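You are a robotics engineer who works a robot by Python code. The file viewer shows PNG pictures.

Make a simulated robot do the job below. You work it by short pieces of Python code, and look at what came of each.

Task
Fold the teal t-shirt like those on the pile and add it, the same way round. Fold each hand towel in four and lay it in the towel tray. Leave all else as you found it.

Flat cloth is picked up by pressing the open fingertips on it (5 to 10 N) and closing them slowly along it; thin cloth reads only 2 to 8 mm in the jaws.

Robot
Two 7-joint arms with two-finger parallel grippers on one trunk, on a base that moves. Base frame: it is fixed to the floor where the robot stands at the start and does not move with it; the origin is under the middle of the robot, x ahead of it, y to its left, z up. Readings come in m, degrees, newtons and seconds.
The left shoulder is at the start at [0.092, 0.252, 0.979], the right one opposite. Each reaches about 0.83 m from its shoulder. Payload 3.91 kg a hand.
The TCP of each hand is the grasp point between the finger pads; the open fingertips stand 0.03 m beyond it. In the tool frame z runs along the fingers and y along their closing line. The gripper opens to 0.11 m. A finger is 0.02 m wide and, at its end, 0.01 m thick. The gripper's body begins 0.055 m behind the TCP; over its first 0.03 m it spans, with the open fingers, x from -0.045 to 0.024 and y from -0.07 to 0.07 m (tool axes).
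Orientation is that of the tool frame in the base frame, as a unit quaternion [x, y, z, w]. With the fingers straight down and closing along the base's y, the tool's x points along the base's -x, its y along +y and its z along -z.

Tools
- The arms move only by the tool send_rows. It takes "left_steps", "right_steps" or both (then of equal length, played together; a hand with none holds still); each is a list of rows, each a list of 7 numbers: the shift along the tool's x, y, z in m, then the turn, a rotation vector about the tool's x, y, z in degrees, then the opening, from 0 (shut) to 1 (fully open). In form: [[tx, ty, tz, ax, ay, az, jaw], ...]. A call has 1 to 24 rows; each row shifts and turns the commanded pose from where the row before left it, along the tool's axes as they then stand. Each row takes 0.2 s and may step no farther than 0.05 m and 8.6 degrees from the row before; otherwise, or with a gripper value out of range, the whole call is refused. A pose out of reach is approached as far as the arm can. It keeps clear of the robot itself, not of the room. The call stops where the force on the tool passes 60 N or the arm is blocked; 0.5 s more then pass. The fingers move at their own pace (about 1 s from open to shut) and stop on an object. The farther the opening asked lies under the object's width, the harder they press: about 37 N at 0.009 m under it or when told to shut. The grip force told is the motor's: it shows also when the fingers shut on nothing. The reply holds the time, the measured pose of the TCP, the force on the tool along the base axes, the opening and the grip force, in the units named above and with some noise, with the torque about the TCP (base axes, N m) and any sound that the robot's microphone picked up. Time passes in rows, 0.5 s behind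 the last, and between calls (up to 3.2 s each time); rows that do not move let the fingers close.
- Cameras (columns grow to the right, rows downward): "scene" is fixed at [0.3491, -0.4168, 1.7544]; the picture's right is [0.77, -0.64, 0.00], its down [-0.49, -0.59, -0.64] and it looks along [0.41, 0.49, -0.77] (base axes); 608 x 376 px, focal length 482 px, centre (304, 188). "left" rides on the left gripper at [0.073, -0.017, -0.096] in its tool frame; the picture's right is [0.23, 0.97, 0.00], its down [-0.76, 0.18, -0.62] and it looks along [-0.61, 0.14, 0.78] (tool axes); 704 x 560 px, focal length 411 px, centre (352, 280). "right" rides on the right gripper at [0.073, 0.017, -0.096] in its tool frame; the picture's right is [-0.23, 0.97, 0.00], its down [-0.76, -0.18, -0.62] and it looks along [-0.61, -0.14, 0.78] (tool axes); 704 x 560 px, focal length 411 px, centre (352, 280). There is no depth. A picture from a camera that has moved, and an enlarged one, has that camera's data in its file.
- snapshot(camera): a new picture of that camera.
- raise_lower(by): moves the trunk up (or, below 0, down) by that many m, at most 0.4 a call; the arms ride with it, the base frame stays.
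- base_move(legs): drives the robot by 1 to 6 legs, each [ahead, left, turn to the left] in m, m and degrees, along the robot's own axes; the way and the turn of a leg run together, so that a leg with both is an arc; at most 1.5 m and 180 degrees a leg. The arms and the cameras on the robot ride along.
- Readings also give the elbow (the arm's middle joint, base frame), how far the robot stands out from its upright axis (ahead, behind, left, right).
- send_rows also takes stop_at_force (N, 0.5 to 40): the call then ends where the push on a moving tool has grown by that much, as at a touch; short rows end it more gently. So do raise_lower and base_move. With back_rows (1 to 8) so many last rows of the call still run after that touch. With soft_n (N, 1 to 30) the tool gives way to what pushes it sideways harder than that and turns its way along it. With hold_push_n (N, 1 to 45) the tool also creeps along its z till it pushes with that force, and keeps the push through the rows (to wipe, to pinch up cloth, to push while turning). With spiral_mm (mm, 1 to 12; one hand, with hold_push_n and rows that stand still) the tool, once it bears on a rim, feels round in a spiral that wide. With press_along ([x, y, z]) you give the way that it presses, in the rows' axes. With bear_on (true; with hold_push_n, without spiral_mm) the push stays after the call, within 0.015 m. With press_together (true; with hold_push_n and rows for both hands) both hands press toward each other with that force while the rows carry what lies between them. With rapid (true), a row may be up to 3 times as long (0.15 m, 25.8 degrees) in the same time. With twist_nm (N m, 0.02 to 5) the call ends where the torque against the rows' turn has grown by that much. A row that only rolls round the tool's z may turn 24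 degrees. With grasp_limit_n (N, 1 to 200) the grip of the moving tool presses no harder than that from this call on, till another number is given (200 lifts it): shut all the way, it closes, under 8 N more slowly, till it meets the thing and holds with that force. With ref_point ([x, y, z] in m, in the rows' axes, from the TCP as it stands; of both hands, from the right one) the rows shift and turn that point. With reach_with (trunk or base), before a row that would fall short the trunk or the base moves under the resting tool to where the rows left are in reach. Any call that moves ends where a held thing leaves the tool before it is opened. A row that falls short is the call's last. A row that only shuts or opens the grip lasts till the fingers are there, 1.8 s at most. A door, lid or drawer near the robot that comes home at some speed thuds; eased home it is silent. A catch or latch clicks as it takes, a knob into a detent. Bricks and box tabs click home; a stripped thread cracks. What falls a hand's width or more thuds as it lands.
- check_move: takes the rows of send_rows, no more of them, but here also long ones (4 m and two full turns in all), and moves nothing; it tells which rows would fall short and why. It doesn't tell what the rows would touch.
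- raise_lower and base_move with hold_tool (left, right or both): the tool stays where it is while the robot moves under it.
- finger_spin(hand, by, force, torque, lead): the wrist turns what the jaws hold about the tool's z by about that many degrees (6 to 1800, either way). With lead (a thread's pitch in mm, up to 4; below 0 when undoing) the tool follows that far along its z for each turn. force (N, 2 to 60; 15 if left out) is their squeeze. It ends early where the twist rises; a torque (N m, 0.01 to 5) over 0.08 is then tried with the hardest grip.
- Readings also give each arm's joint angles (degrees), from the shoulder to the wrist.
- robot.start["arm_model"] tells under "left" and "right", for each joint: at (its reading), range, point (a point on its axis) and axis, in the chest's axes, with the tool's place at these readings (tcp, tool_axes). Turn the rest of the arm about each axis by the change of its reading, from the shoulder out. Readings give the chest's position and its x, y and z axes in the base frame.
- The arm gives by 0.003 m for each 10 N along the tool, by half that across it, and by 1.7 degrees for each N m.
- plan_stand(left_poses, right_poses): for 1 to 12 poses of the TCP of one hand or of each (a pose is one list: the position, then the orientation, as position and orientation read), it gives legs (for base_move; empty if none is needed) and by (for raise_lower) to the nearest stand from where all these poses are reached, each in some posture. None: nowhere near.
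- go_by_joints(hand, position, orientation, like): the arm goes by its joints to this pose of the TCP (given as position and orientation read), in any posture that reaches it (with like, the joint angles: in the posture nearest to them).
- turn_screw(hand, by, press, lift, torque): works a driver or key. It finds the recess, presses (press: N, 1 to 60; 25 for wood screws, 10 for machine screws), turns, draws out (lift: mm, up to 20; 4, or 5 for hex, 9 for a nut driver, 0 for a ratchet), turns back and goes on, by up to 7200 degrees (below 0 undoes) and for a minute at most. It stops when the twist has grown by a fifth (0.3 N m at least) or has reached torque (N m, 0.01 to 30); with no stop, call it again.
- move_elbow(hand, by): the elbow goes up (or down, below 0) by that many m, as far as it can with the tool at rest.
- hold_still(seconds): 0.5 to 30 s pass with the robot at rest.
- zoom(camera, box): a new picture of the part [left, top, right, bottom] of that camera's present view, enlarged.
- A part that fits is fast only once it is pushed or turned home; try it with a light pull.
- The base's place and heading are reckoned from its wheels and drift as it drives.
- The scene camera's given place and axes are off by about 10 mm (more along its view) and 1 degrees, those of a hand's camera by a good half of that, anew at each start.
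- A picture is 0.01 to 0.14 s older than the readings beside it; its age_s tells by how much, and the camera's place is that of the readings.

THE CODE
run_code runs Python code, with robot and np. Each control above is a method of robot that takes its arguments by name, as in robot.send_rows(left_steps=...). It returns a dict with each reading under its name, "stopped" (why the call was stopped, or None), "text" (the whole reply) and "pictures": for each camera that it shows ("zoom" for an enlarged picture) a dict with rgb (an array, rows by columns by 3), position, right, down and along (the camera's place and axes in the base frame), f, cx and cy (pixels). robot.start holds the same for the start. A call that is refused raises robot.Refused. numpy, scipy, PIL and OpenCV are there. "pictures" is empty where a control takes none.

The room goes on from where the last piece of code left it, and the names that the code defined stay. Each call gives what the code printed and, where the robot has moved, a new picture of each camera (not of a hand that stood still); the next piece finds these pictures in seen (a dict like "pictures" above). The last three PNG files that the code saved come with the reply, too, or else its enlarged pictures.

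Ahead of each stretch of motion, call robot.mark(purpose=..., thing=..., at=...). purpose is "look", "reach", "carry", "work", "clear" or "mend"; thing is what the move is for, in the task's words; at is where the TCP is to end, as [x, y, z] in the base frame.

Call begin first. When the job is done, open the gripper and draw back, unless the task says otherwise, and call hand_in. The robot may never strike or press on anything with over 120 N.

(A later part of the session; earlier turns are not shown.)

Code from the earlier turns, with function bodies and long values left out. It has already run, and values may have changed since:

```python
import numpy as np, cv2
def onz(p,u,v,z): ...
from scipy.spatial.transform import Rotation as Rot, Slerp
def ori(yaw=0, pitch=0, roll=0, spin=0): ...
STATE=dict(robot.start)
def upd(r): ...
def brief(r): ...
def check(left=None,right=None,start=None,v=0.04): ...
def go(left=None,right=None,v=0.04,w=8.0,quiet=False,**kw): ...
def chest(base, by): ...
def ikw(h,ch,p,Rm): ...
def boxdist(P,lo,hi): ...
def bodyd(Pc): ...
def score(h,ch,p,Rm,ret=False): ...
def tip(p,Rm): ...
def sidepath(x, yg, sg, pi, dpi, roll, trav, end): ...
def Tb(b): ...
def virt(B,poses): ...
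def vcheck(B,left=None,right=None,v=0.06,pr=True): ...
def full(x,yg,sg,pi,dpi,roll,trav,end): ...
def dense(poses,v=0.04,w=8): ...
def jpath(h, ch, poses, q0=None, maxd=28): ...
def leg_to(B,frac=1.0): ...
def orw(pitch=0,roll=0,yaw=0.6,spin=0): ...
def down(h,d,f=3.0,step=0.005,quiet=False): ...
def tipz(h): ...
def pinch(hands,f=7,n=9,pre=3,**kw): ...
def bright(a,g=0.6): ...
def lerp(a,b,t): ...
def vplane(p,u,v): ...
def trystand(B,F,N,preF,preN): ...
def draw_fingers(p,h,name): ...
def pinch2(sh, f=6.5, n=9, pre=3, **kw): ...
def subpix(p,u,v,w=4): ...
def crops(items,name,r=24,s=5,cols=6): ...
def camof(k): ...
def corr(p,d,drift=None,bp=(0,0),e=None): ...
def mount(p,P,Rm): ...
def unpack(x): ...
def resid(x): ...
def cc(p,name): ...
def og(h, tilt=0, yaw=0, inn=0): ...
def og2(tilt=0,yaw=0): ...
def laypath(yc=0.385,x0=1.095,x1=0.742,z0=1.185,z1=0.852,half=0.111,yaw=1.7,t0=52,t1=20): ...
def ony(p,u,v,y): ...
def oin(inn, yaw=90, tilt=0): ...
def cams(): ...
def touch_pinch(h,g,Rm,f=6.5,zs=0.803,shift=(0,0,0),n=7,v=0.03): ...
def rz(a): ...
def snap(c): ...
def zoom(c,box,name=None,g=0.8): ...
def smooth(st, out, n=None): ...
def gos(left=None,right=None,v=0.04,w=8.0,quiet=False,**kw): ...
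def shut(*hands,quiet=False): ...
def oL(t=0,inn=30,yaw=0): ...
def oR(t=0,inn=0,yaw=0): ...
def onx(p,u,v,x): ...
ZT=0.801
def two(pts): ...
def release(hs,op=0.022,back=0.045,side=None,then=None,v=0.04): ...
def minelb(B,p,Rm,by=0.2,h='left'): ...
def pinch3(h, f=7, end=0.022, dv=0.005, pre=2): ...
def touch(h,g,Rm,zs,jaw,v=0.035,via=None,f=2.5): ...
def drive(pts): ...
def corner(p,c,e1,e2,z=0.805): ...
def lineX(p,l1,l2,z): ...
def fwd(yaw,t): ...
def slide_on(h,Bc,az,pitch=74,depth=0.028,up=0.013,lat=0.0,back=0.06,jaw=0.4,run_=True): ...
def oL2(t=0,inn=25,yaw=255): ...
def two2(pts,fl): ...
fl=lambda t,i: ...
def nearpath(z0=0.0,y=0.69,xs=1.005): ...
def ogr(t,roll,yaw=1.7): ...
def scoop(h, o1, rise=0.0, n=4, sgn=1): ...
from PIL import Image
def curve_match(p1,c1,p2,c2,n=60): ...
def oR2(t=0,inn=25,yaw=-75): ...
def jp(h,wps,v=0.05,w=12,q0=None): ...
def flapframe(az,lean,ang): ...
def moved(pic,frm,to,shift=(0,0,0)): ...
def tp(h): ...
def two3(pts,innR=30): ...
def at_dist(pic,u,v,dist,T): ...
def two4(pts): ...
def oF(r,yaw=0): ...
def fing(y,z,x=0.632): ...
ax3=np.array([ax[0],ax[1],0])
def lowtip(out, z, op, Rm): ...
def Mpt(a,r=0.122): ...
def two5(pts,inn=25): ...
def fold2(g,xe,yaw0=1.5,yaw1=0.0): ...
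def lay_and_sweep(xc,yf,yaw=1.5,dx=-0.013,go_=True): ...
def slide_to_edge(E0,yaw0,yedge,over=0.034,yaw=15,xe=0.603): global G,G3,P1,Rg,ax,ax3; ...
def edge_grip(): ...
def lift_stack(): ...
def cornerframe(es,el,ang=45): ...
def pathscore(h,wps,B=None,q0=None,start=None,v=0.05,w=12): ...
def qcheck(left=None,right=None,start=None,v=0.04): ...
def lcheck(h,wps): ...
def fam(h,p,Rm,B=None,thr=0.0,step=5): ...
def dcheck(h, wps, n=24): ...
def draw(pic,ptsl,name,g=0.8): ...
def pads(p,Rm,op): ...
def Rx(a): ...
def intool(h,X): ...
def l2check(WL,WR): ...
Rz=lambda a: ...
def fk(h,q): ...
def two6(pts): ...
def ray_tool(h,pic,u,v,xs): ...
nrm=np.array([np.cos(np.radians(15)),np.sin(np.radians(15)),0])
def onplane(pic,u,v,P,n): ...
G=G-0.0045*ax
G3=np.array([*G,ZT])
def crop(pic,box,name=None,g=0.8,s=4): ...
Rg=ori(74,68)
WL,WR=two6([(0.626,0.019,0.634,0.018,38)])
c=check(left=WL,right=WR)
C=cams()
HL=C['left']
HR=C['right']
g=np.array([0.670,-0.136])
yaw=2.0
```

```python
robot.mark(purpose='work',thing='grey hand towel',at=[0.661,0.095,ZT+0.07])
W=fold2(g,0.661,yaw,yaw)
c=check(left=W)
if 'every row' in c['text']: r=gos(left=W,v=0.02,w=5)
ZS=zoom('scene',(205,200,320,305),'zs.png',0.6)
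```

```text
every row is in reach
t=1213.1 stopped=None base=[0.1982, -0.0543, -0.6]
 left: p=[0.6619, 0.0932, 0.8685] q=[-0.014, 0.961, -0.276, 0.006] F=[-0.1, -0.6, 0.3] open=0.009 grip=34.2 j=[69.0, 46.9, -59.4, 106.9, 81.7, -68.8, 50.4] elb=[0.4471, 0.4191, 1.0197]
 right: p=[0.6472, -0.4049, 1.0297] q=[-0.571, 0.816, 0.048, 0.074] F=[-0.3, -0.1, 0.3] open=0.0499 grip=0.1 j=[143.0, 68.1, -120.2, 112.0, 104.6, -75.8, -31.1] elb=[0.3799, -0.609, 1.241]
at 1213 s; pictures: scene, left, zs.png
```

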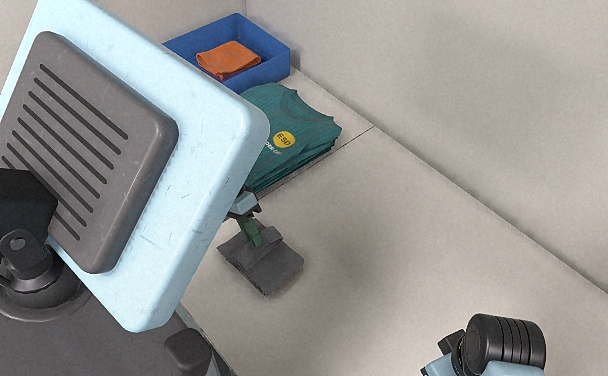

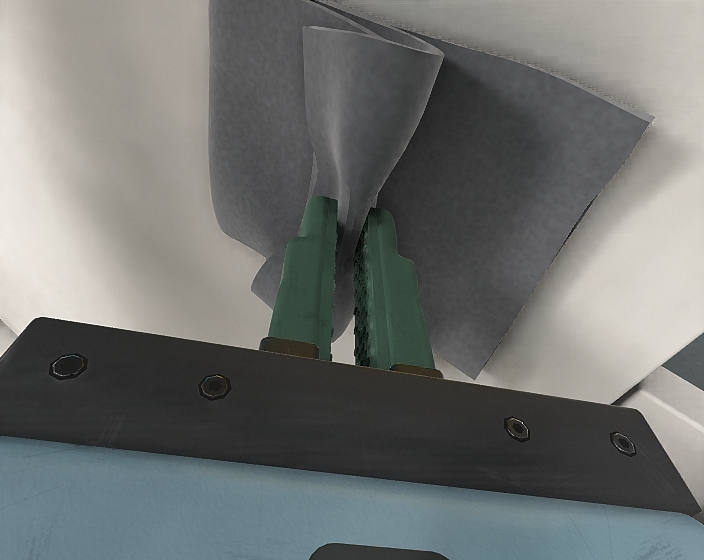

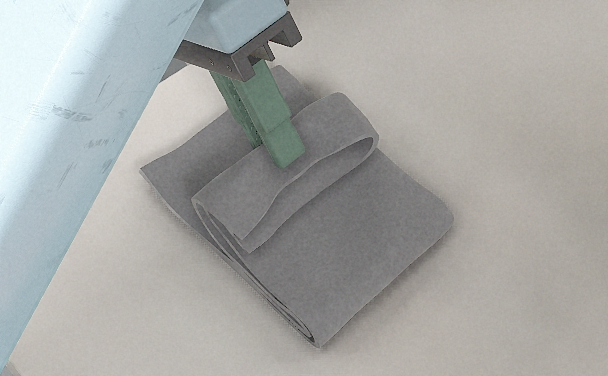

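```python
HL=cams()['left']
pts_=[onz(HL,u,v,ZT+z) for (u,v),z in [((653,120),0.012),((474,378),0.008),((560,250),0.007)]]; print(pts_)
ye=float(np.mean([p[1] for p in pts_])); xc=float((pts_[0][0]+pts_[1][0])/2); print(xc,ye)
r=lay_and_sweep(xc,ye-0.054,yaw=1.8)
ZS=zoom('scene',(205,200,320,305),'zs.png',0.6)
```

```text
[array([0.599, 0.147, 0.813]), array([0.724, 0.149, 0.809]), array([0.648, 0.148, 0.808])]
0.6616171601600781 0.14809184228936081
every row is in reach
t=1222.0 stopped=None base=[0.1982, -0.0543, -0.6]
 left: p=[0.6605, 0.1391, 0.9207] q=[-0.019, 1.0, -0.002, -0.001] F=[-0.5, -0.5, 0.1] open=0.066 grip=0.0 j=[85.7, 42.8, -67.9, 110.5, 72.9, -99.3, 65.3] elb=[0.497, 0.3992, 1.0691]
 right: p=[0.6473, -0.4051, 1.0295] q=[-0.571, 0.816, 0.048, 0.074] F=[-0.3, 0.0, 0.2] open=0.0499 grip=0.0 j=[143.2, 68.2, -120.1, 112.0, 104.7, -75.9, -31.1] elb=[0.381, -0.6089, 1.2399]
at 1222 s; pictures: scene, left, zs.png
```

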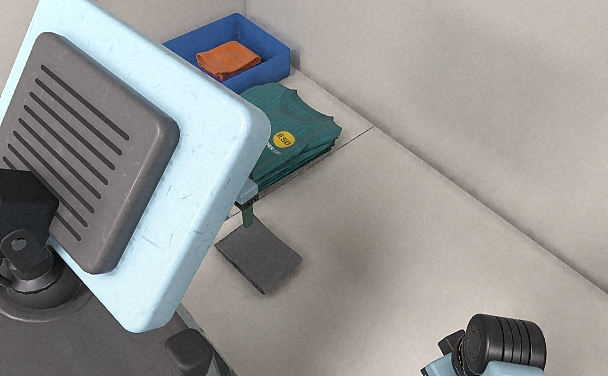

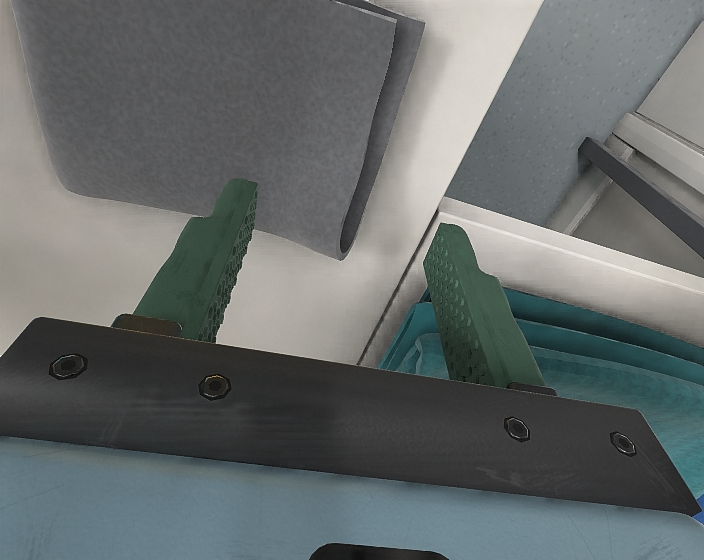

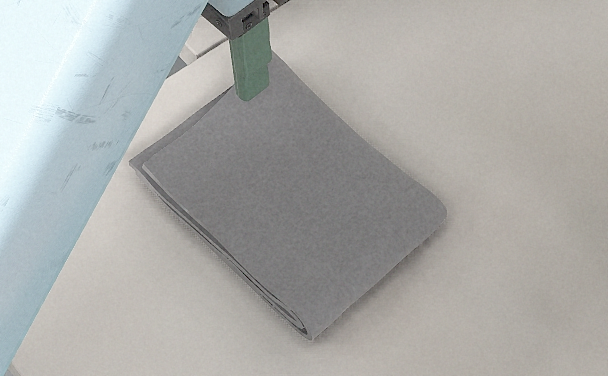

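```python
HL=cams()['left']
for nm,(u,v),z in [('top near',(397,20),0.016),('2nd near',(424,23),0.012),('far',(343,259),0.012),('mid top',(365,150),0.016),('mid 2nd',(385,150),0.01),('fold far',(68,190),0.015),('fold near',(12,0),0.015),('edge',(541,0),0.0),('edge',(443,197),0.0)]:
    print(nm,onz(HL,u,v,ZT+z))
ZL=zoom('left',(300,0,480,280),'zl.png',0.6)
ZS=zoom('scene',(208,222,258,272),'zs.png',0.5)
```

```text
top near [0.599 0.144 0.817]
2nd near [0.597 0.157 0.813]
far [0.729 0.155 0.813]
mid top [0.657 0.147 0.817]
mid 2nd [0.656 0.158 0.811]
fold far [ 0.723 -0.003  0.816]
fold near [ 0.636 -0.014  0.816]
edge [0.576 0.206 0.801]
edge [0.678 0.203 0.801]
at 1222 s; pictures: zl.png, zs.png
```

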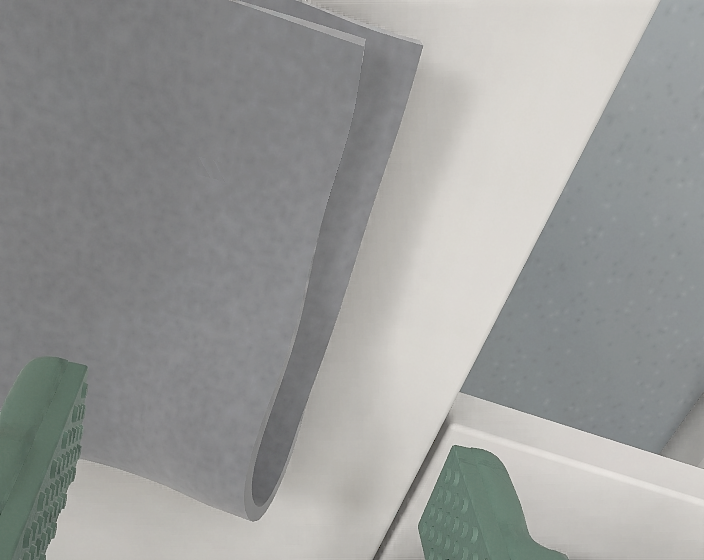

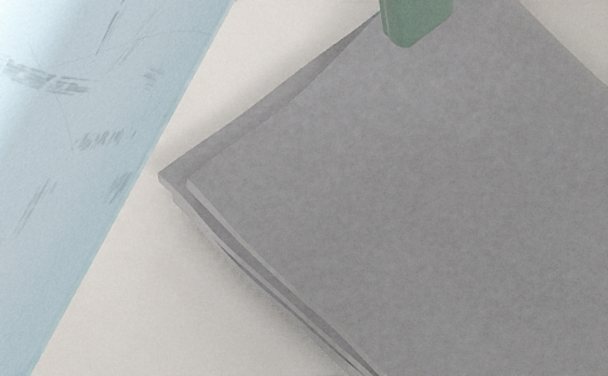

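```python
robot.mark(purpose='work',thing='grey hand towel',at=[0.627,0.16,ZT+0.045])
r=slide_to_edge((0.662,0.149),1.0,0.2125,over=0.036)
print(G)
HL=cams()['left']
draw(HL,[((x,0.2125,ZT),'red') for x in (0.50,0.515,0.53,0.55,0.57,0.6,0.63,0.66,0.672)],'l.png',0.6)
ZL=zoom('left',(230,0,470,340),'zl.png',0.6)
```

```text
every row is in reach
touch (array([0.664, 0.057, 0.816]), np.float64(0.8162799416648419)) True
t=1227.7 stopped=None base=[0.1982, -0.0542, -0.6]
 left: p=[0.6269, 0.1599, 0.845] q=[-0.127, 0.992, -0.003, 0.001] F=[0.0, -1.9, 3.2] open=0.0689 grip=0.1 j=[75.2, 47.7, -69.6, 114.1, 64.5, -91.7, 76.8] elb=[0.4589, 0.4201, 1.037]
 right: p=[0.6469, -0.4049, 1.0297] q=[-0.571, 0.816, 0.048, 0.074] F=[-0.4, 0.0, 0.0] open=0.0499 grip=0.1 j=[143.3, 68.2, -120.1, 112.0, 104.7, -76.0, -31.1] elb=[0.3801, -0.6092, 1.2391]
t=1232.4 stopped=None base=[0.1982, -0.0543, -0.6]
 left: p=[0.5958, 0.275, 0.8182] q=[-0.116, 0.859, -0.495, 0.065] F=[0.1, -0.6, 0.6] open=0.1087 grip=0.0 j=[41.3, 76.2, -54.8, 98.6, 147.2, -43.2, -15.6] elb=[0.3081, 0.513, 1.0841]
 right: p=[0.6472, -0.4049, 1.0296] q=[-0.571, 0.816, 0.048, 0.074] F=[-0.4, -0.1, 0.0] open=0.0499 grip=0.1 j=[143.4, 68.2, -120.0, 112.0, 104.7, -76.1, -31.0] elb=[0.3801, -0.6092, 1.2391]
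[0.613 0.212]
at 1232 s; pictures: scene, left, l.png, zl.png
```

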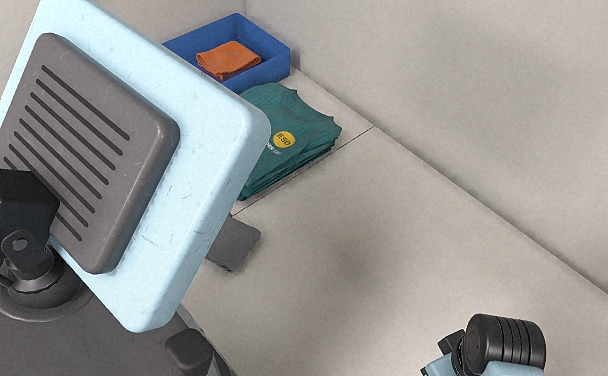

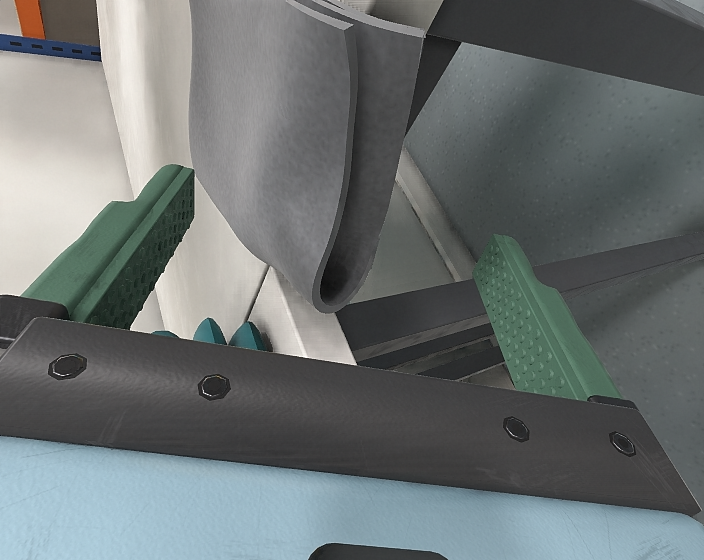

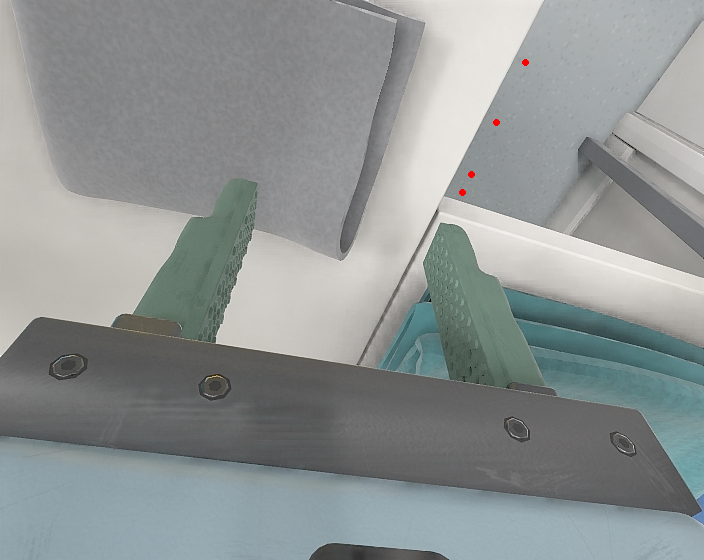

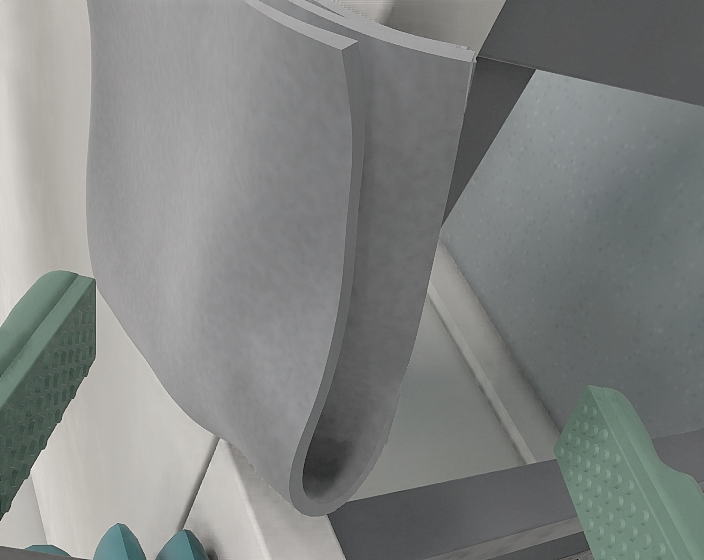

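```python
HL=cams()['left']
Z=zoom('left',(330,0,470,110),None)
draw(Z,[((x,0.2125,ZT),'red') for x in (0.51,0.515,0.52,0.525,0.53,0.535,0.55)]+[((x,0.2175,ZT),'blue') for x in (0.51,0.515,0.52,0.525,0.53,0.535,0.55)]+[((x,0.2075,ZT),'green') for x in (0.51,0.515,0.52,0.525,0.53,0.535,0.55)],'l.png',0.6)
for nm,(u,v),s in [('2nd near',(424,37),-0.062),('top near',(352,28),-0.06),('far',(330,311),0.064),('low far',(372,265),0.06)]:
    X=onplane(HL,u,v,G3+s*nrm,nrm); print(nm,X,'out',round(-(X-G3)@ax3,3),'z',round(X[2]-ZT,3))
```

```text
2nd near [0.547 0.219 0.781] out 0.024 z -0.02
top near [0.549 0.216 0.807] out 0.02 z 0.006
far [0.668 0.252 0.788] out 0.023 z -0.013
low far [0.671 0.227 0.747] out -0.001 z -0.054
at 1232 s; pictures: l.png
```

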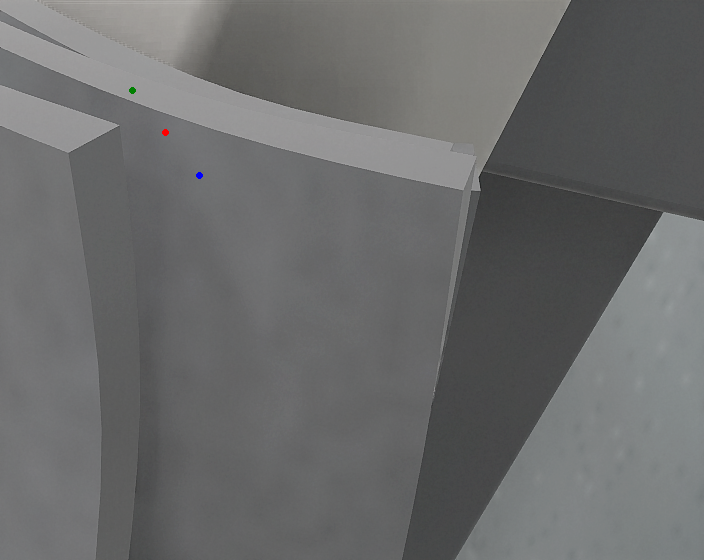

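```python
robot.mark(purpose='reach',thing='grey hand towel',at=[float(v) for v in lowtip(0.005,0.005,0.013,Rg)[0]])
edge_grip()
ZL=zoom('left',(300,130,460,330),'zl.png',0.5)
```

```text
every row is in reach
None
t=1239.1 stopped=None base=[0.1982, -0.0543, -0.6]
 left: p=[0.6053, 0.2388, 0.8266] q=[-0.115, 0.857, -0.497, 0.065] F=[0.3, -0.7, 1.2] open=0.0125 grip=35.6 j=[43.8, 73.7, -55.2, 102.5, 140.8, -39.4, -7.6] elb=[0.317, 0.507, 1.0731]
 right: p=[0.6472, -0.4049, 1.0296] q=[-0.571, 0.816, 0.048, 0.074] F=[-0.3, 0.0, 0.1] open=0.0499 grip=0.2 j=[143.4, 68.2, -120.0, 112.0, 104.7, -76.1, -31.0] elb=[0.3812, -0.6092, 1.239]
at 1239 s; pictures: scene, left, zl.png
```

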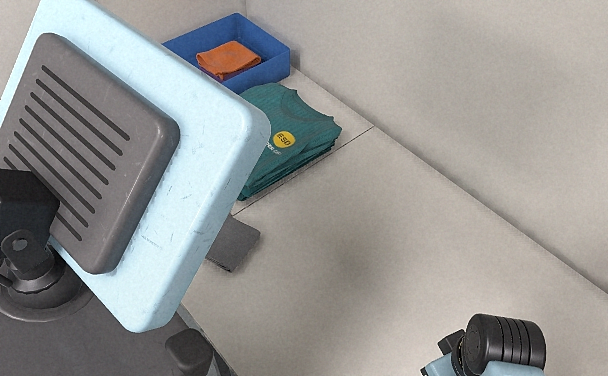

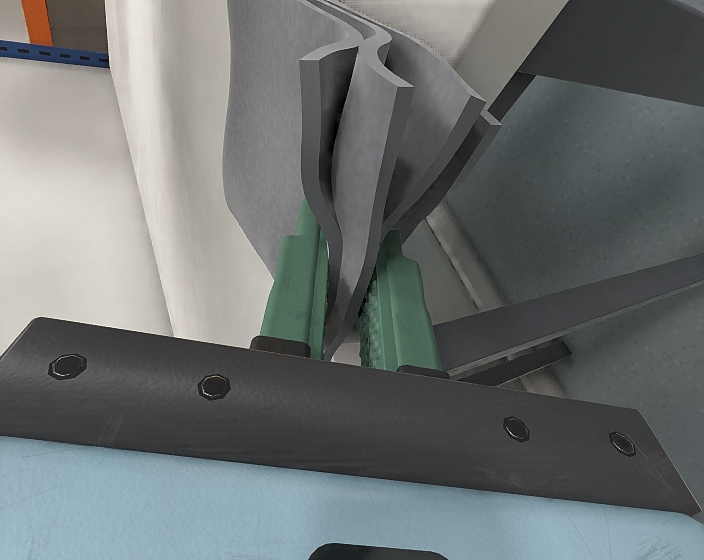

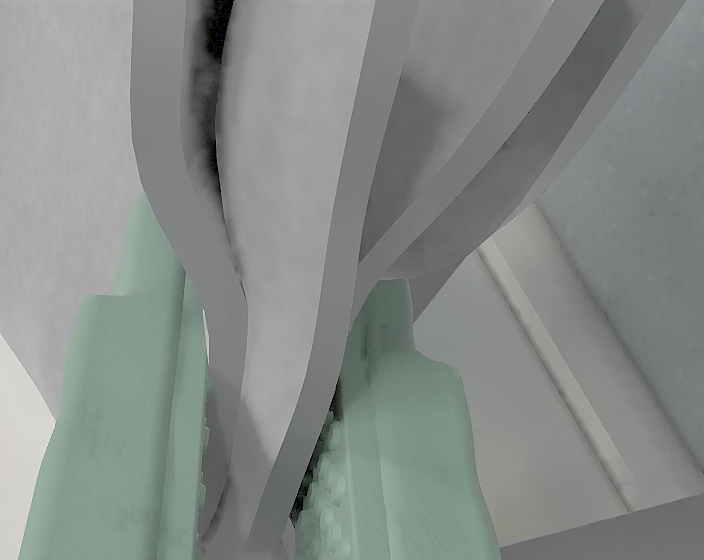

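```python
ZL=zoom('left',(365,175,465,275),'zl.png',0.5)
ZL2=zoom('left',(310,280,460,380),'zl2.png',0.5)
```

```text
at 1239 s; pictures: zl.png, zl2.png
```

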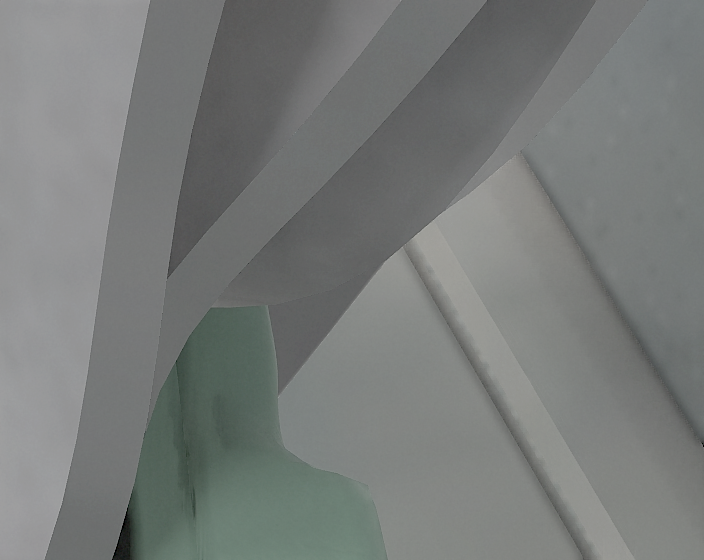

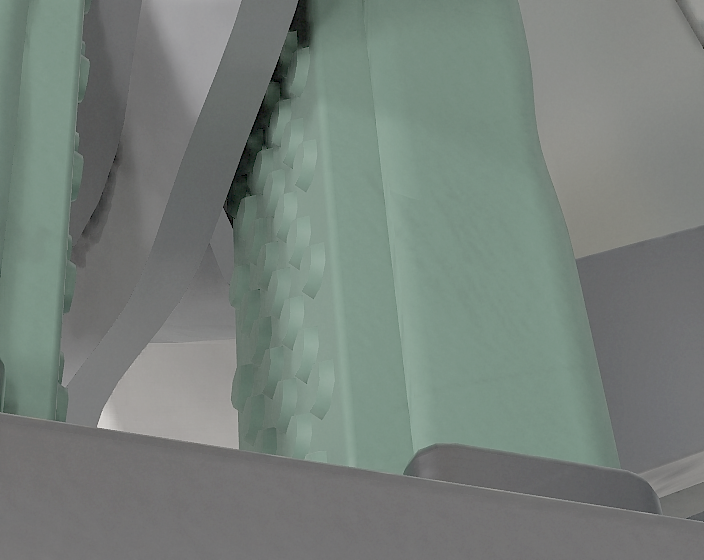

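```python
robot.mark(purpose='mend',thing='grey hand towel',at=[float(v) for v in lowtip(0.02,-0.056,0.11,Rg)[0]])
W=[lowtip(0.008,0.002,0.03,Rg),lowtip(0.016,-0.008,0.055,Rg),lowtip(0.028,-0.028,0.085,Rg),lowtip(0.03,-0.056,0.11,Rg)]
c=check(left=W+[lowtip(-0.002,-0.056,0.11,Rg)])
if 'every row' in c['text']: r=go(left=W,v=0.006)
ZL=zoom('left',(230,0,560,340),'zl.png',0.5)
```

```text
every row is in reach
t=1241.0 stopped=None base=[0.1982, -0.0543, -0.6]
 left: p=[0.6053, 0.2401, 0.8074] q=[-0.114, 0.858, -0.496, 0.067] F=[-0.2, -0.3, 0.4] open=0.1098 grip=0.0 j=[42.3, 71.5, -54.9, 99.7, 140.6, -39.7, -10.0] elb=[0.3189, 0.5029, 1.061]
 right: p=[0.6472, -0.4049, 1.0297] q=[-0.571, 0.816, 0.048, 0.074] F=[-0.3, -0.1, 0.1] open=0.0499 grip=0.1 j=[143.4, 68.2, -120.0, 112.0, 104.7, -76.1, -31.0] elb=[0.3812, -0.6092, 1.239]
at 1241 s; pictures: scene, left, zl.png
```

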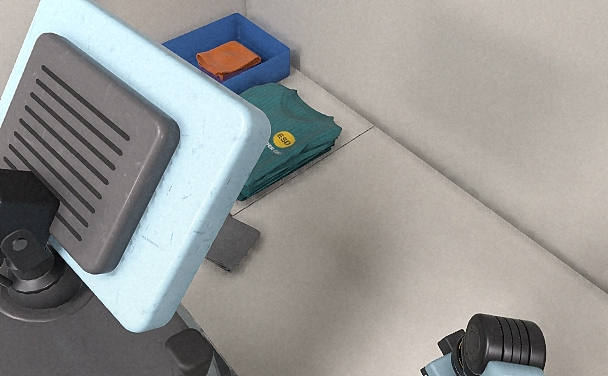

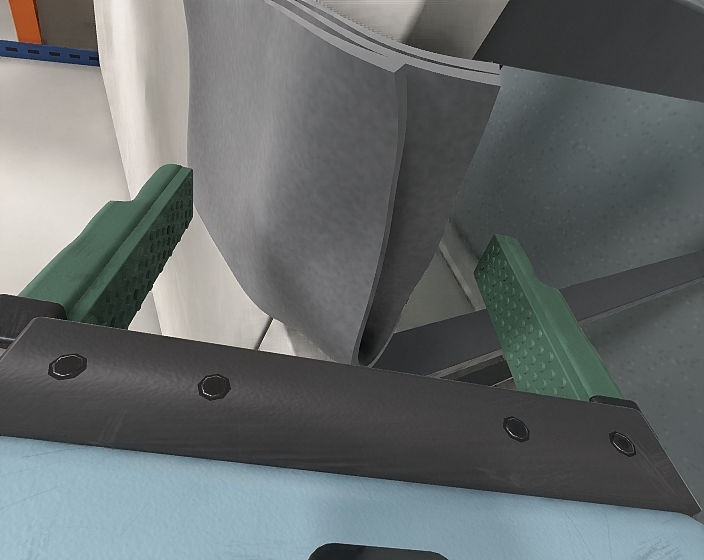

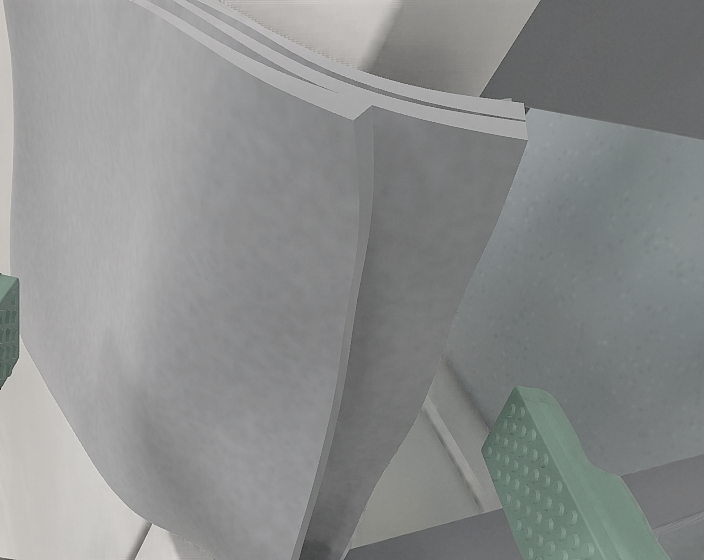

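```python
HL=cams()['left']
for nm,(u,v),s in [('2nd near',(500,85),-0.062),('top near',(397,70),-0.06),('L4 near',(492,63),-0.062)]:
    X=onplane(HL,u,v,G3+s*nrm,nrm); print(nm,X,'out y',round(X[1]-0.211,3),'z',round(X[2]-ZT,3))
for u,v in [(480,140),(465,180),(450,225),(435,260),(420,285),(400,325)]:
    X=onplane(HL,u,v,G3,nrm); o=-(X-G3)@ax3; print((u,v),'out',round(o,3),'z',round(X[2]-ZT,3),'chord',round(np.hypot(o,X[2]-ZT),3))
for u,v in [(505,0),(478,58)]:
    X=ony(HL,u,v,0.211); print('lip',X, X[2]-ZT)
```

```text
2nd near [0.543 0.234 0.787] out y 0.023 z -0.014
top near [0.547 0.225 0.81 ] out y 0.014 z 0.009
L4 near [0.549 0.209 0.763] out y -0.002 z -0.038
(480, 140) out -0.079 z -0.162 chord 0.18
(465, 180) out -0.026 z -0.098 chord 0.102
(450, 225) out 0.01 z -0.055 chord 0.056
(435, 260) out 0.03 z -0.031 chord 0.043
(420, 285) out 0.04 z -0.015 chord 0.043
(400, 325) out 0.053 z 0.002 chord 0.053
lip [0.533 0.211 0.775] -0.026405402008830348
lip [0.548 0.211 0.772] -0.02892386434630667
at 1241 s; pictures: none, as the robot has not moved
```

```python
W=[lowtip(-0.002,-0.058,0.11,Rg),lowtip(-0.001,-0.04,0.10,Rg),lowtip(0.003,-0.03,0.09,Rg),lowtip(0.005,-0.015,0.065,Rg),lowtip(0.008,-0.004,0.042,Rg),lowtip(0.007,0.003,0.026,Rg),lowtip(0.005,0.005,0.014,Rg)]
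c=check(left=W)
if 'every row' in c['text']:
    r=go(left=W[:4],v=0.006,stop_at_force=5)
    ZL=zoom('left',(230,0,560,340),'zl.png',0.5)
```

```text
every row is in reach
t=1244.3 stopped=None base=[0.1982, -0.0543, -0.6]
 left: p=[0.6088, 0.2272, 0.8295] q=[-0.113, 0.86, -0.494, 0.065] F=[0.2, -0.2, 0.5] open=0.0653 grip=0.2 j=[46.8, 73.0, -57.9, 103.7, 138.4, -37.8, -4.7] elb=[0.323, 0.506, 1.0729]
 right: p=[0.6471, -0.4049, 1.0296] q=[-0.571, 0.816, 0.048, 0.074] F=[-0.3, -0.1, 0.2] open=0.0499 grip=0.1 j=[143.3, 68.2, -120.1, 112.0, 104.7, -76.0, -31.1] elb=[0.3799, -0.609, 1.2399]
at 1244 s; pictures: scene, left, zl.png
```

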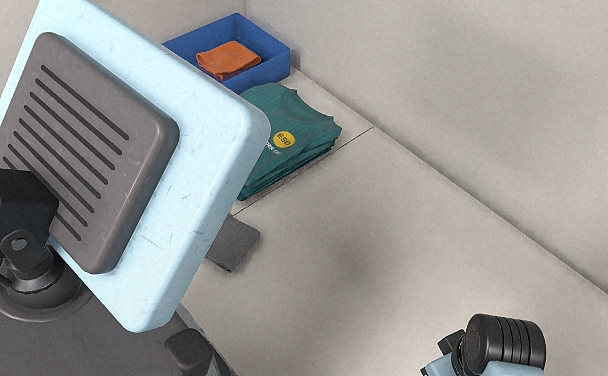

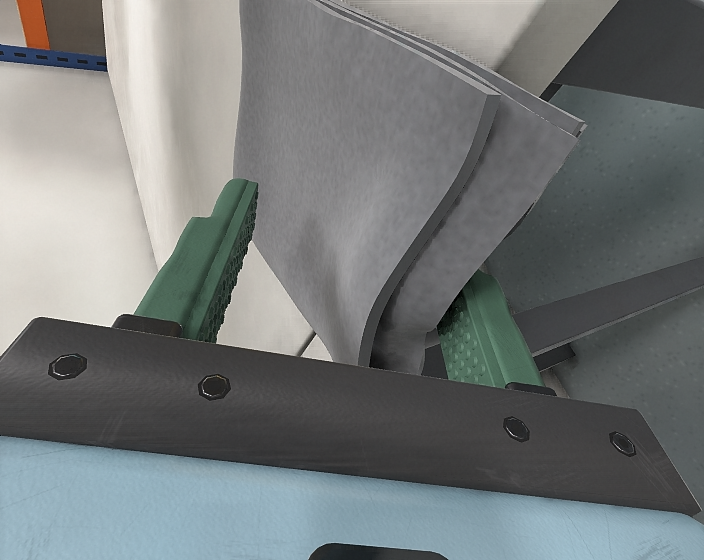

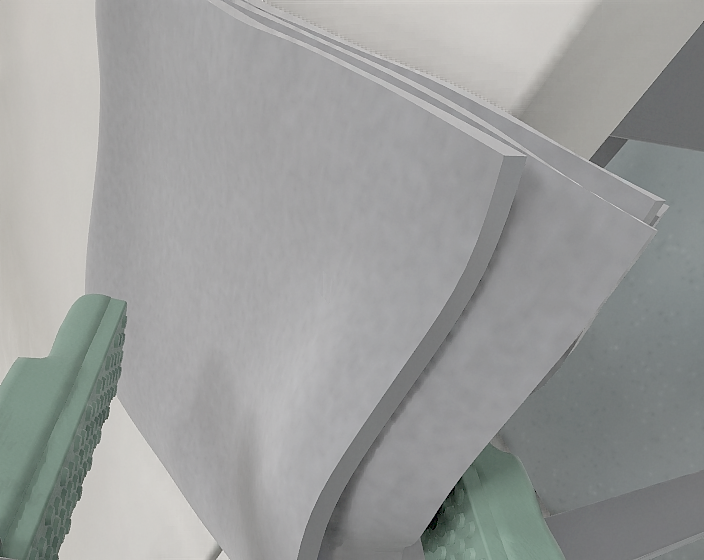

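```python
r=go(left=W[4:],v=0.003,quiet=True); r=shut('left')
ZL=zoom('left',(300,130,460,330),'zl.png',0.5)
```

```text
t=1246.9 stopped=None base=[0.1982, -0.0543, -0.6]
 left: p=[0.6056, 0.2385, 0.8266] q=[-0.113, 0.857, -0.498, 0.067] F=[0.3, -0.5, 1.5] open=0.0121 grip=35.4 j=[44.6, 73.7, -56.3, 102.4, 141.4, -39.0, -8.5] elb=[0.318, 0.507, 1.074]
 right: p=[0.6471, -0.4049, 1.0296] q=[-0.571, 0.816, 0.048, 0.074] F=[-0.2, 0.0, 0.1] open=0.0499 grip=0.1 j=[143.3, 68.2, -120.1, 112.0, 104.7, -76.0, -31.1] elb=[0.3808, -0.6091, 1.2402]
at 1247 s; pictures: scene, left, zl.png
```

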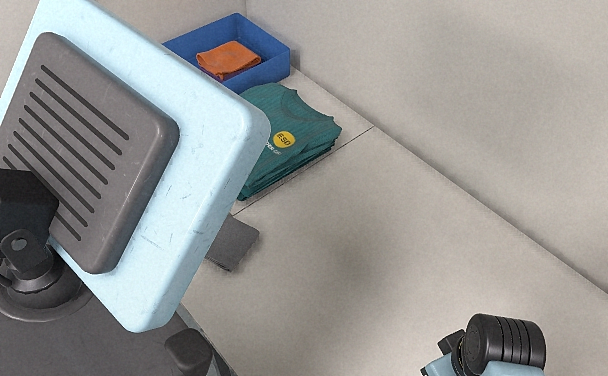

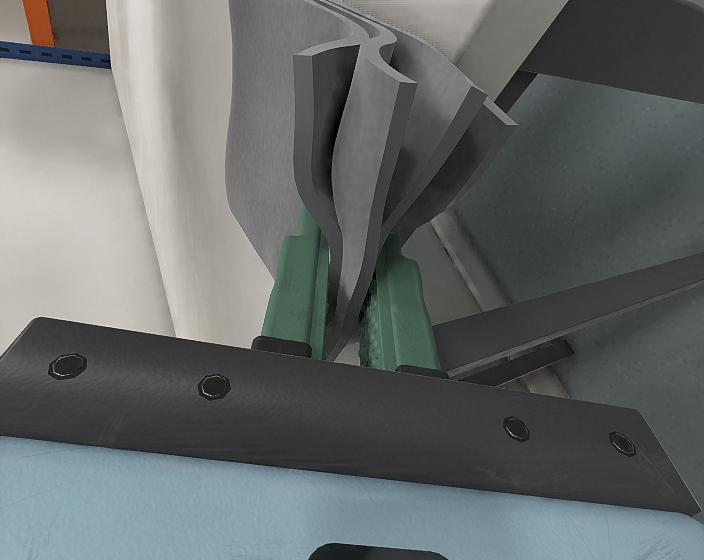

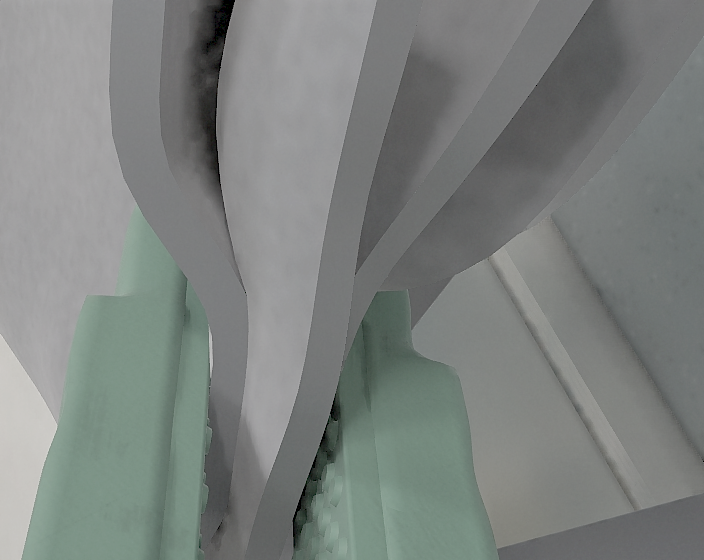

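```python
yaw=15
robot.mark(purpose='carry',thing='grey hand towel',at=[0.82,0.69,0.88])
W=[tip(G3+0.015*ax3+[0,0,0.06],oF(50,yaw))]
c=check(left=W)
if 'every row' in c['text']: r=gos(left=W,v=0.015,w=4)
```

```text
every row is in reach
t=1248.7 stopped=None base=[0.1982, -0.0542, -0.6]
 left: p=[0.6105, 0.2205, 0.8804] q=[-0.118, 0.899, -0.419, 0.054] F=[0.1, -0.3, 0.1] open=0.0121 grip=34.9 j=[57.9, 77.7, -60.9, 114.2, 117.7, -39.2, 23.1] elb=[0.327, 0.5148, 1.1071]
 right: p=[0.6472, -0.4048, 1.0296] q=[-0.571, 0.816, 0.048, 0.074] F=[-0.2, -0.1, 0.1] open=0.0499 grip=0.0 j=[143.3, 68.2, -120.1, 112.0, 104.7, -76.0, -31.1] elb=[0.3808, -0.6091, 1.2402]
at 1249 s; pictures: scene, left
```

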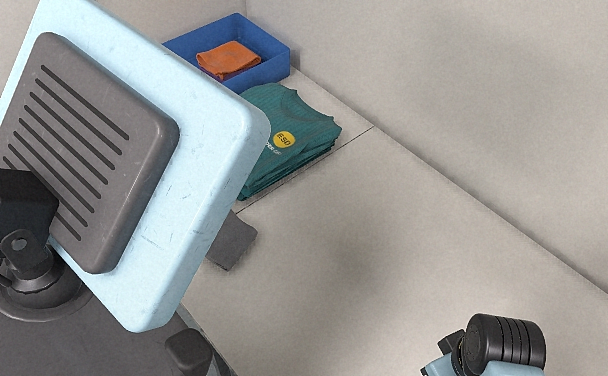

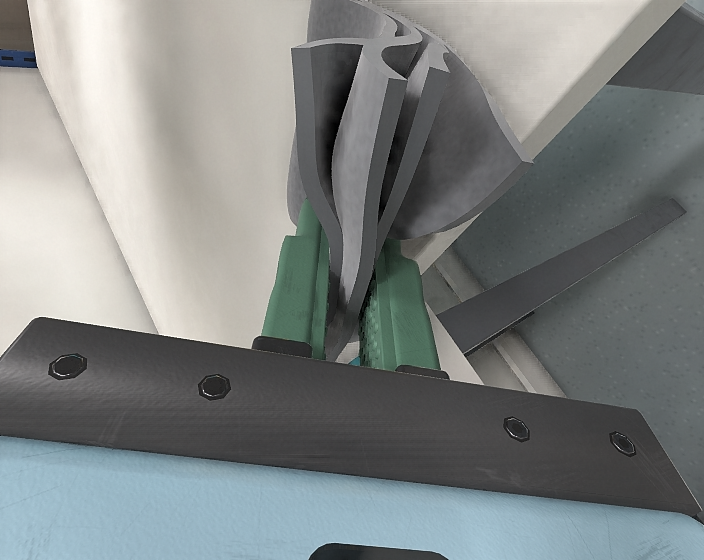

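```python
W=[tip(G3+0.06*ax3+[0,0,0.125],oF(24,yaw)),tip(G3+0.09*ax3+[0,0,0.18],oF(3,yaw+8)),tip((0.71,0.135,1.05),ori(60,0,-5)),tip((0.85,0.21,1.07),og2(20,1.7))]
c=check(left=W)
if 'every row' in c['text']:
    r=gos(left=W,v=0.03,w=5.5)
    if not r['stopped']:
        r=upd(robot.move_elbow(hand='left',by=float(np.clip(1.29-STATE['left_elbow'][2],0.02,0.14)))); brief(r)
B6=(0.205,0.27,0)
layN=[(0.90,1.045,24),(0.925,0.975,30),(0.922,0.955,30),(0.882,0.925,27),(0.845,0.888,23),(0.815,0.852,20)]
Wl=[tip((x,0.686,z),og2(t,1.2)) for x,z,t in layN]
vcheck(B6,left=Wl)
for w in Wl: print(minelb(B6,*w))
```

```text
every row is in reach
t=1256.7 stopped=None base=[0.1982, -0.0542, -0.6]
 left: p=[0.8396, 0.2082, 1.0982] q=[0.705, -0.687, 0.121, -0.125] F=[-0.1, -0.4, -0.2] open=0.011 grip=31.0 j=[112.4, 38.6, -71.7, 80.0, 72.9, -92.9, 130.5] elb=[0.5359, 0.378, 1.1841]
 right: p=[0.6472, -0.4048, 1.0296] q=[-0.571, 0.816, 0.048, 0.074] F=[0.0, 0.0, 0.4] open=0.0499 grip=0.2 j=[143.4, 68.2, -120.0, 112.1, 104.8, -76.1, -31.0] elb=[0.3811, -0.609, 1.2391]
t=1258.6 stopped=None base=[0.1982, -0.0542, -0.6]
 left: p=[0.8401, 0.2084, 1.0977] q=[0.706, -0.686, 0.12, -0.126] F=[0.1, -0.1, -0.2] open=0.011 grip=31.2 j=[139.3, 36.9, -116.5, 79.9, 99.1, -69.8, 132.3] elb=[0.515, 0.3711, 1.2919]
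 right: p=[0.6474, -0.4047, 1.0293] q=[-0.571, 0.816, 0.049, 0.073] F=[-0.3, -0.1, 0.1] open=0.0499 grip=0.1 j=[143.2, 68.2, -120.1, 112.0, 104.7, -75.9, -31.1] elb=[0.3808, -0.609, 1.2399]
(0.205, 0.27, 0) 9 every row is in reach
(np.float64(0.48), np.float64(0.74), np.float64(1.22))
(np.float64(0.48), np.float64(0.74), np.float64(1.17))
(np.float64(0.47), np.float64(0.74), np.float64(1.16))
(np.float64(0.45), np.float64(0.76), np.float64(1.14))
(np.float64(0.45), np.float64(0.78), np.float64(1.17))
(np.float64(0.45), np.float64(0.78), np.float64(1.18))
at 1259 s; pictures: scene, left
```

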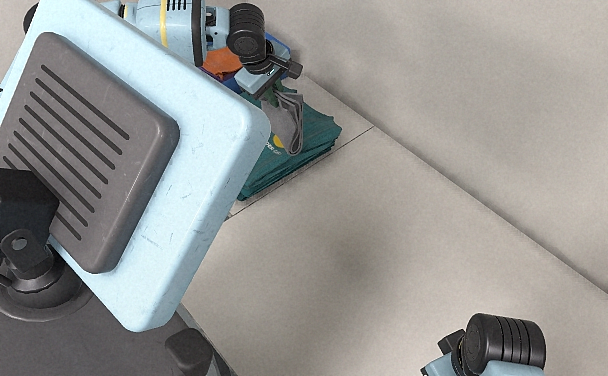

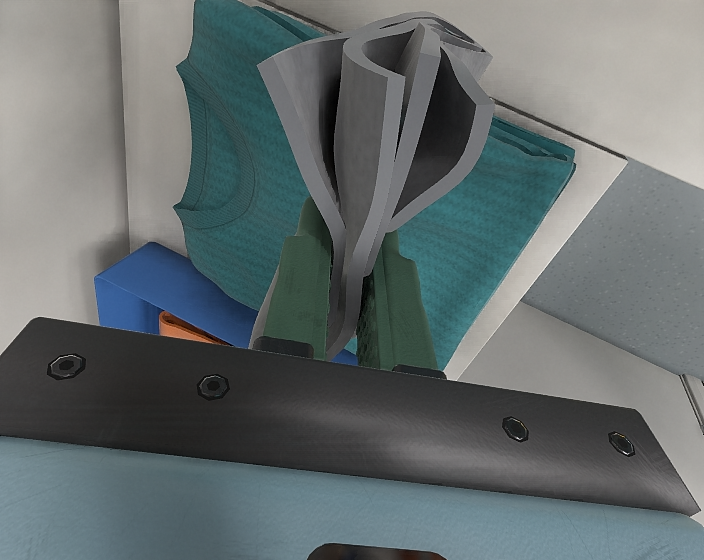

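```python
B6=(0.203,0.243,0)
t=vcheck(B6,left=Wl)
print([minelb(B6,*w) for w in Wl])
if 'every row' in t:
    r=drive([B6])
    HL=snap('left'); Image.fromarray(bright(HL['rgb'],0.7)).save('l.png')
```

```text
(0.203, 0.243, 0) 10 every row is in reach
[(np.float64(0.47), np.float64(0.71), np.float64(1.22)), (np.float64(0.47), np.float64(0.71), np.float64(1.17)), (np.float64(0.47), np.float64(0.72), np.float64(1.16)), (np.float64(0.45), np.float64(0.74), np.float64(1.14)), (np.float64(0.44), np.float64(0.75), np.float64(1.12)), (np.float64(0.43), np.float64(0.76), np.float64(1.11))]
t=1262.2 stopped=None base=[0.2039, 0.2437, -0.4]
 left: p=[0.8448, 0.5078, 1.0979] q=[0.708, -0.685, 0.119, -0.126] F=[-0.1, -0.4, -0.2] open=0.011 grip=30.7 j=[139.3, 36.9, -116.4, 79.9, 99.0, -69.9, 132.3] elb=[0.5192, 0.6688, 1.2921]
 right: p=[0.6554, -0.1062, 1.0295] q=[-0.573, 0.815, 0.049, 0.073] F=[-0.1, -0.2, 0.0] open=0.0499 grip=0.0 j=[143.3, 68.2, -120.1, 112.0, 104.7, -75.9, -31.1] elb=[0.3899, -0.3118, 1.24]
at 1262 s; pictures: scene, right, left, l.png
```

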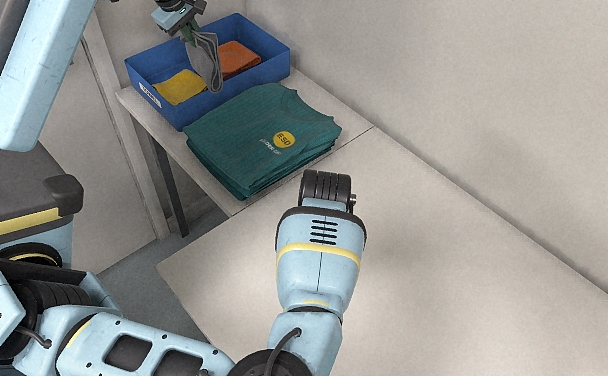

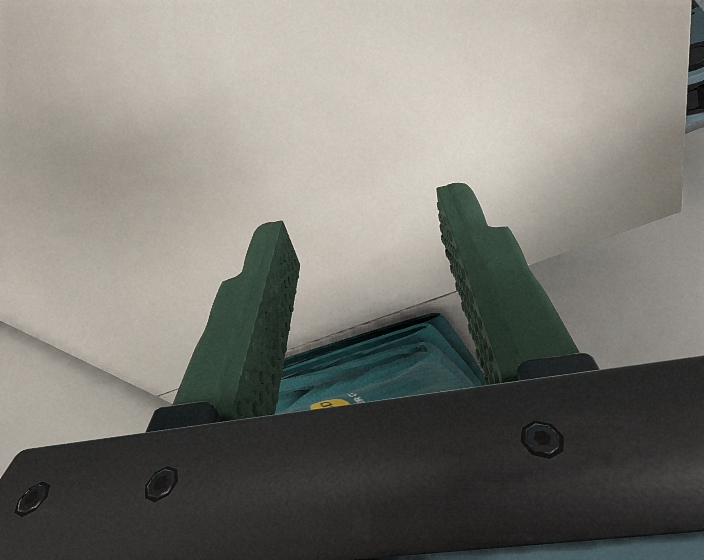

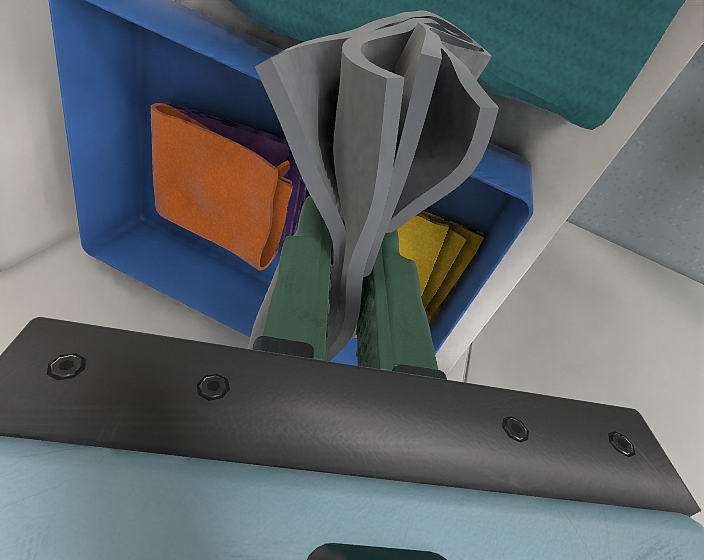

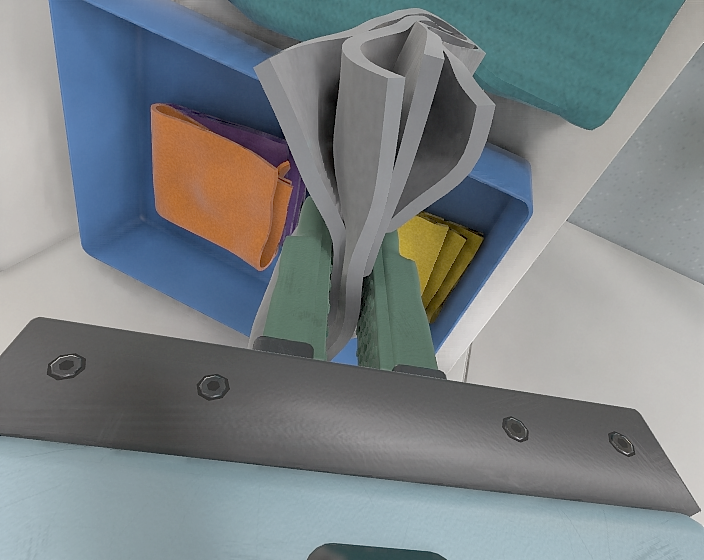

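```python
for nm,(u,v),z in [('yellow low',(483,236),0.81),('yellow top',(449,226),0.825),('rim corner',(531,205),0.895),('rim near',(440,362),0.895),('rim near in',(526,210),0.895),('orange fold near',(152,106),0.845),('orange fold far',(156,210),0.845),('orange far loop',(260,269),0.86),('orange near',(277,170),0.85),('orange L2',(292,183),0.845),('rim far left',(83,250),0.895)]:
    print(nm,onz(HL,u,v,z))
for u,v in [(260,65),(400,78),(437,57),(492,103)]: print(ray_tool('left',HL,u,v,(0.05,0.056,0.062)))
```

```text
yellow low [0.772 0.614 0.81 ]
yellow top [0.807 0.611 0.825]
rim corner [0.765 0.537 0.895]
rim near [0.761 0.716 0.895]
rim near in [0.766 0.541 0.895]
orange fold near [1.132 0.606 0.845]
orange fold far [1.131 0.731 0.845]
orange far loop [0.98  0.734 0.86 ]
orange near [0.984 0.615 0.85 ]
orange L2 [0.968 0.624 0.845]
rim far left [1.197 0.795 0.895]
[array([ 0.05 , -0.034, -0.015]), array([ 0.056, -0.031, -0.041]), array([ 0.062, -0.027, -0.067])]
[array([0.05 , 0.007, 0.015]), array([ 0.056,  0.001, -0.018]), array([ 0.062, -0.004, -0.051])]
[array([0.05 , 0.032, 0.084]), array([0.056, 0.021, 0.036]), array([ 0.062,  0.01 , -0.012])]
[array([0.05 , 0.039, 0.014]), array([ 0.056,  0.027, -0.019]), array([ 0.062,  0.015, -0.051])]
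at 1262 s; pictures: none, as the robot has not moved
```

```python
layN=[(0.90,1.05,24),(0.927,0.98,28),(0.924,0.957,28),(0.886,0.926,26),(0.85,0.889,23),(0.822,0.853,20)]
Wl=[tip((x,0.671,z),og2(t,1.0)) for x,z,t in layN]
robot.mark(purpose='carry',thing='grey hand towel',at=[float(v) for v in Wl[-1][0]])
c=check(left=Wl)
if 'every row' in c['text']: r=gos(left=Wl[:3],v=[0.022,0.014,0.01],w=5)
ZS=zoom('scene',(150,15,270,115),'zs.png',0.6)
```

```text
every row is in reach
t=1268.6 stopped=None base=[0.2039, 0.244, -0.4]
 left: p=[0.9101, 0.6712, 0.9834] q=[0.692, -0.68, 0.171, -0.17] F=[0.1, -0.6, -0.4] open=0.011 grip=30.8 j=[121.3, 43.8, -113.9, 57.8, 98.1, -51.4, 105.5] elb=[0.5192, 0.7021, 1.2049]
 right: p=[0.6554, -0.1054, 1.0298] q=[-0.573, 0.815, 0.049, 0.073] F=[-0.2, 0.3, 0.2] open=0.0499 grip=0.0 j=[143.2, 68.2, -120.1, 112.0, 104.7, -75.9, -31.1] elb=[0.3901, -0.311, 1.24]
at 1269 s; pictures: scene, left, zs.png
```

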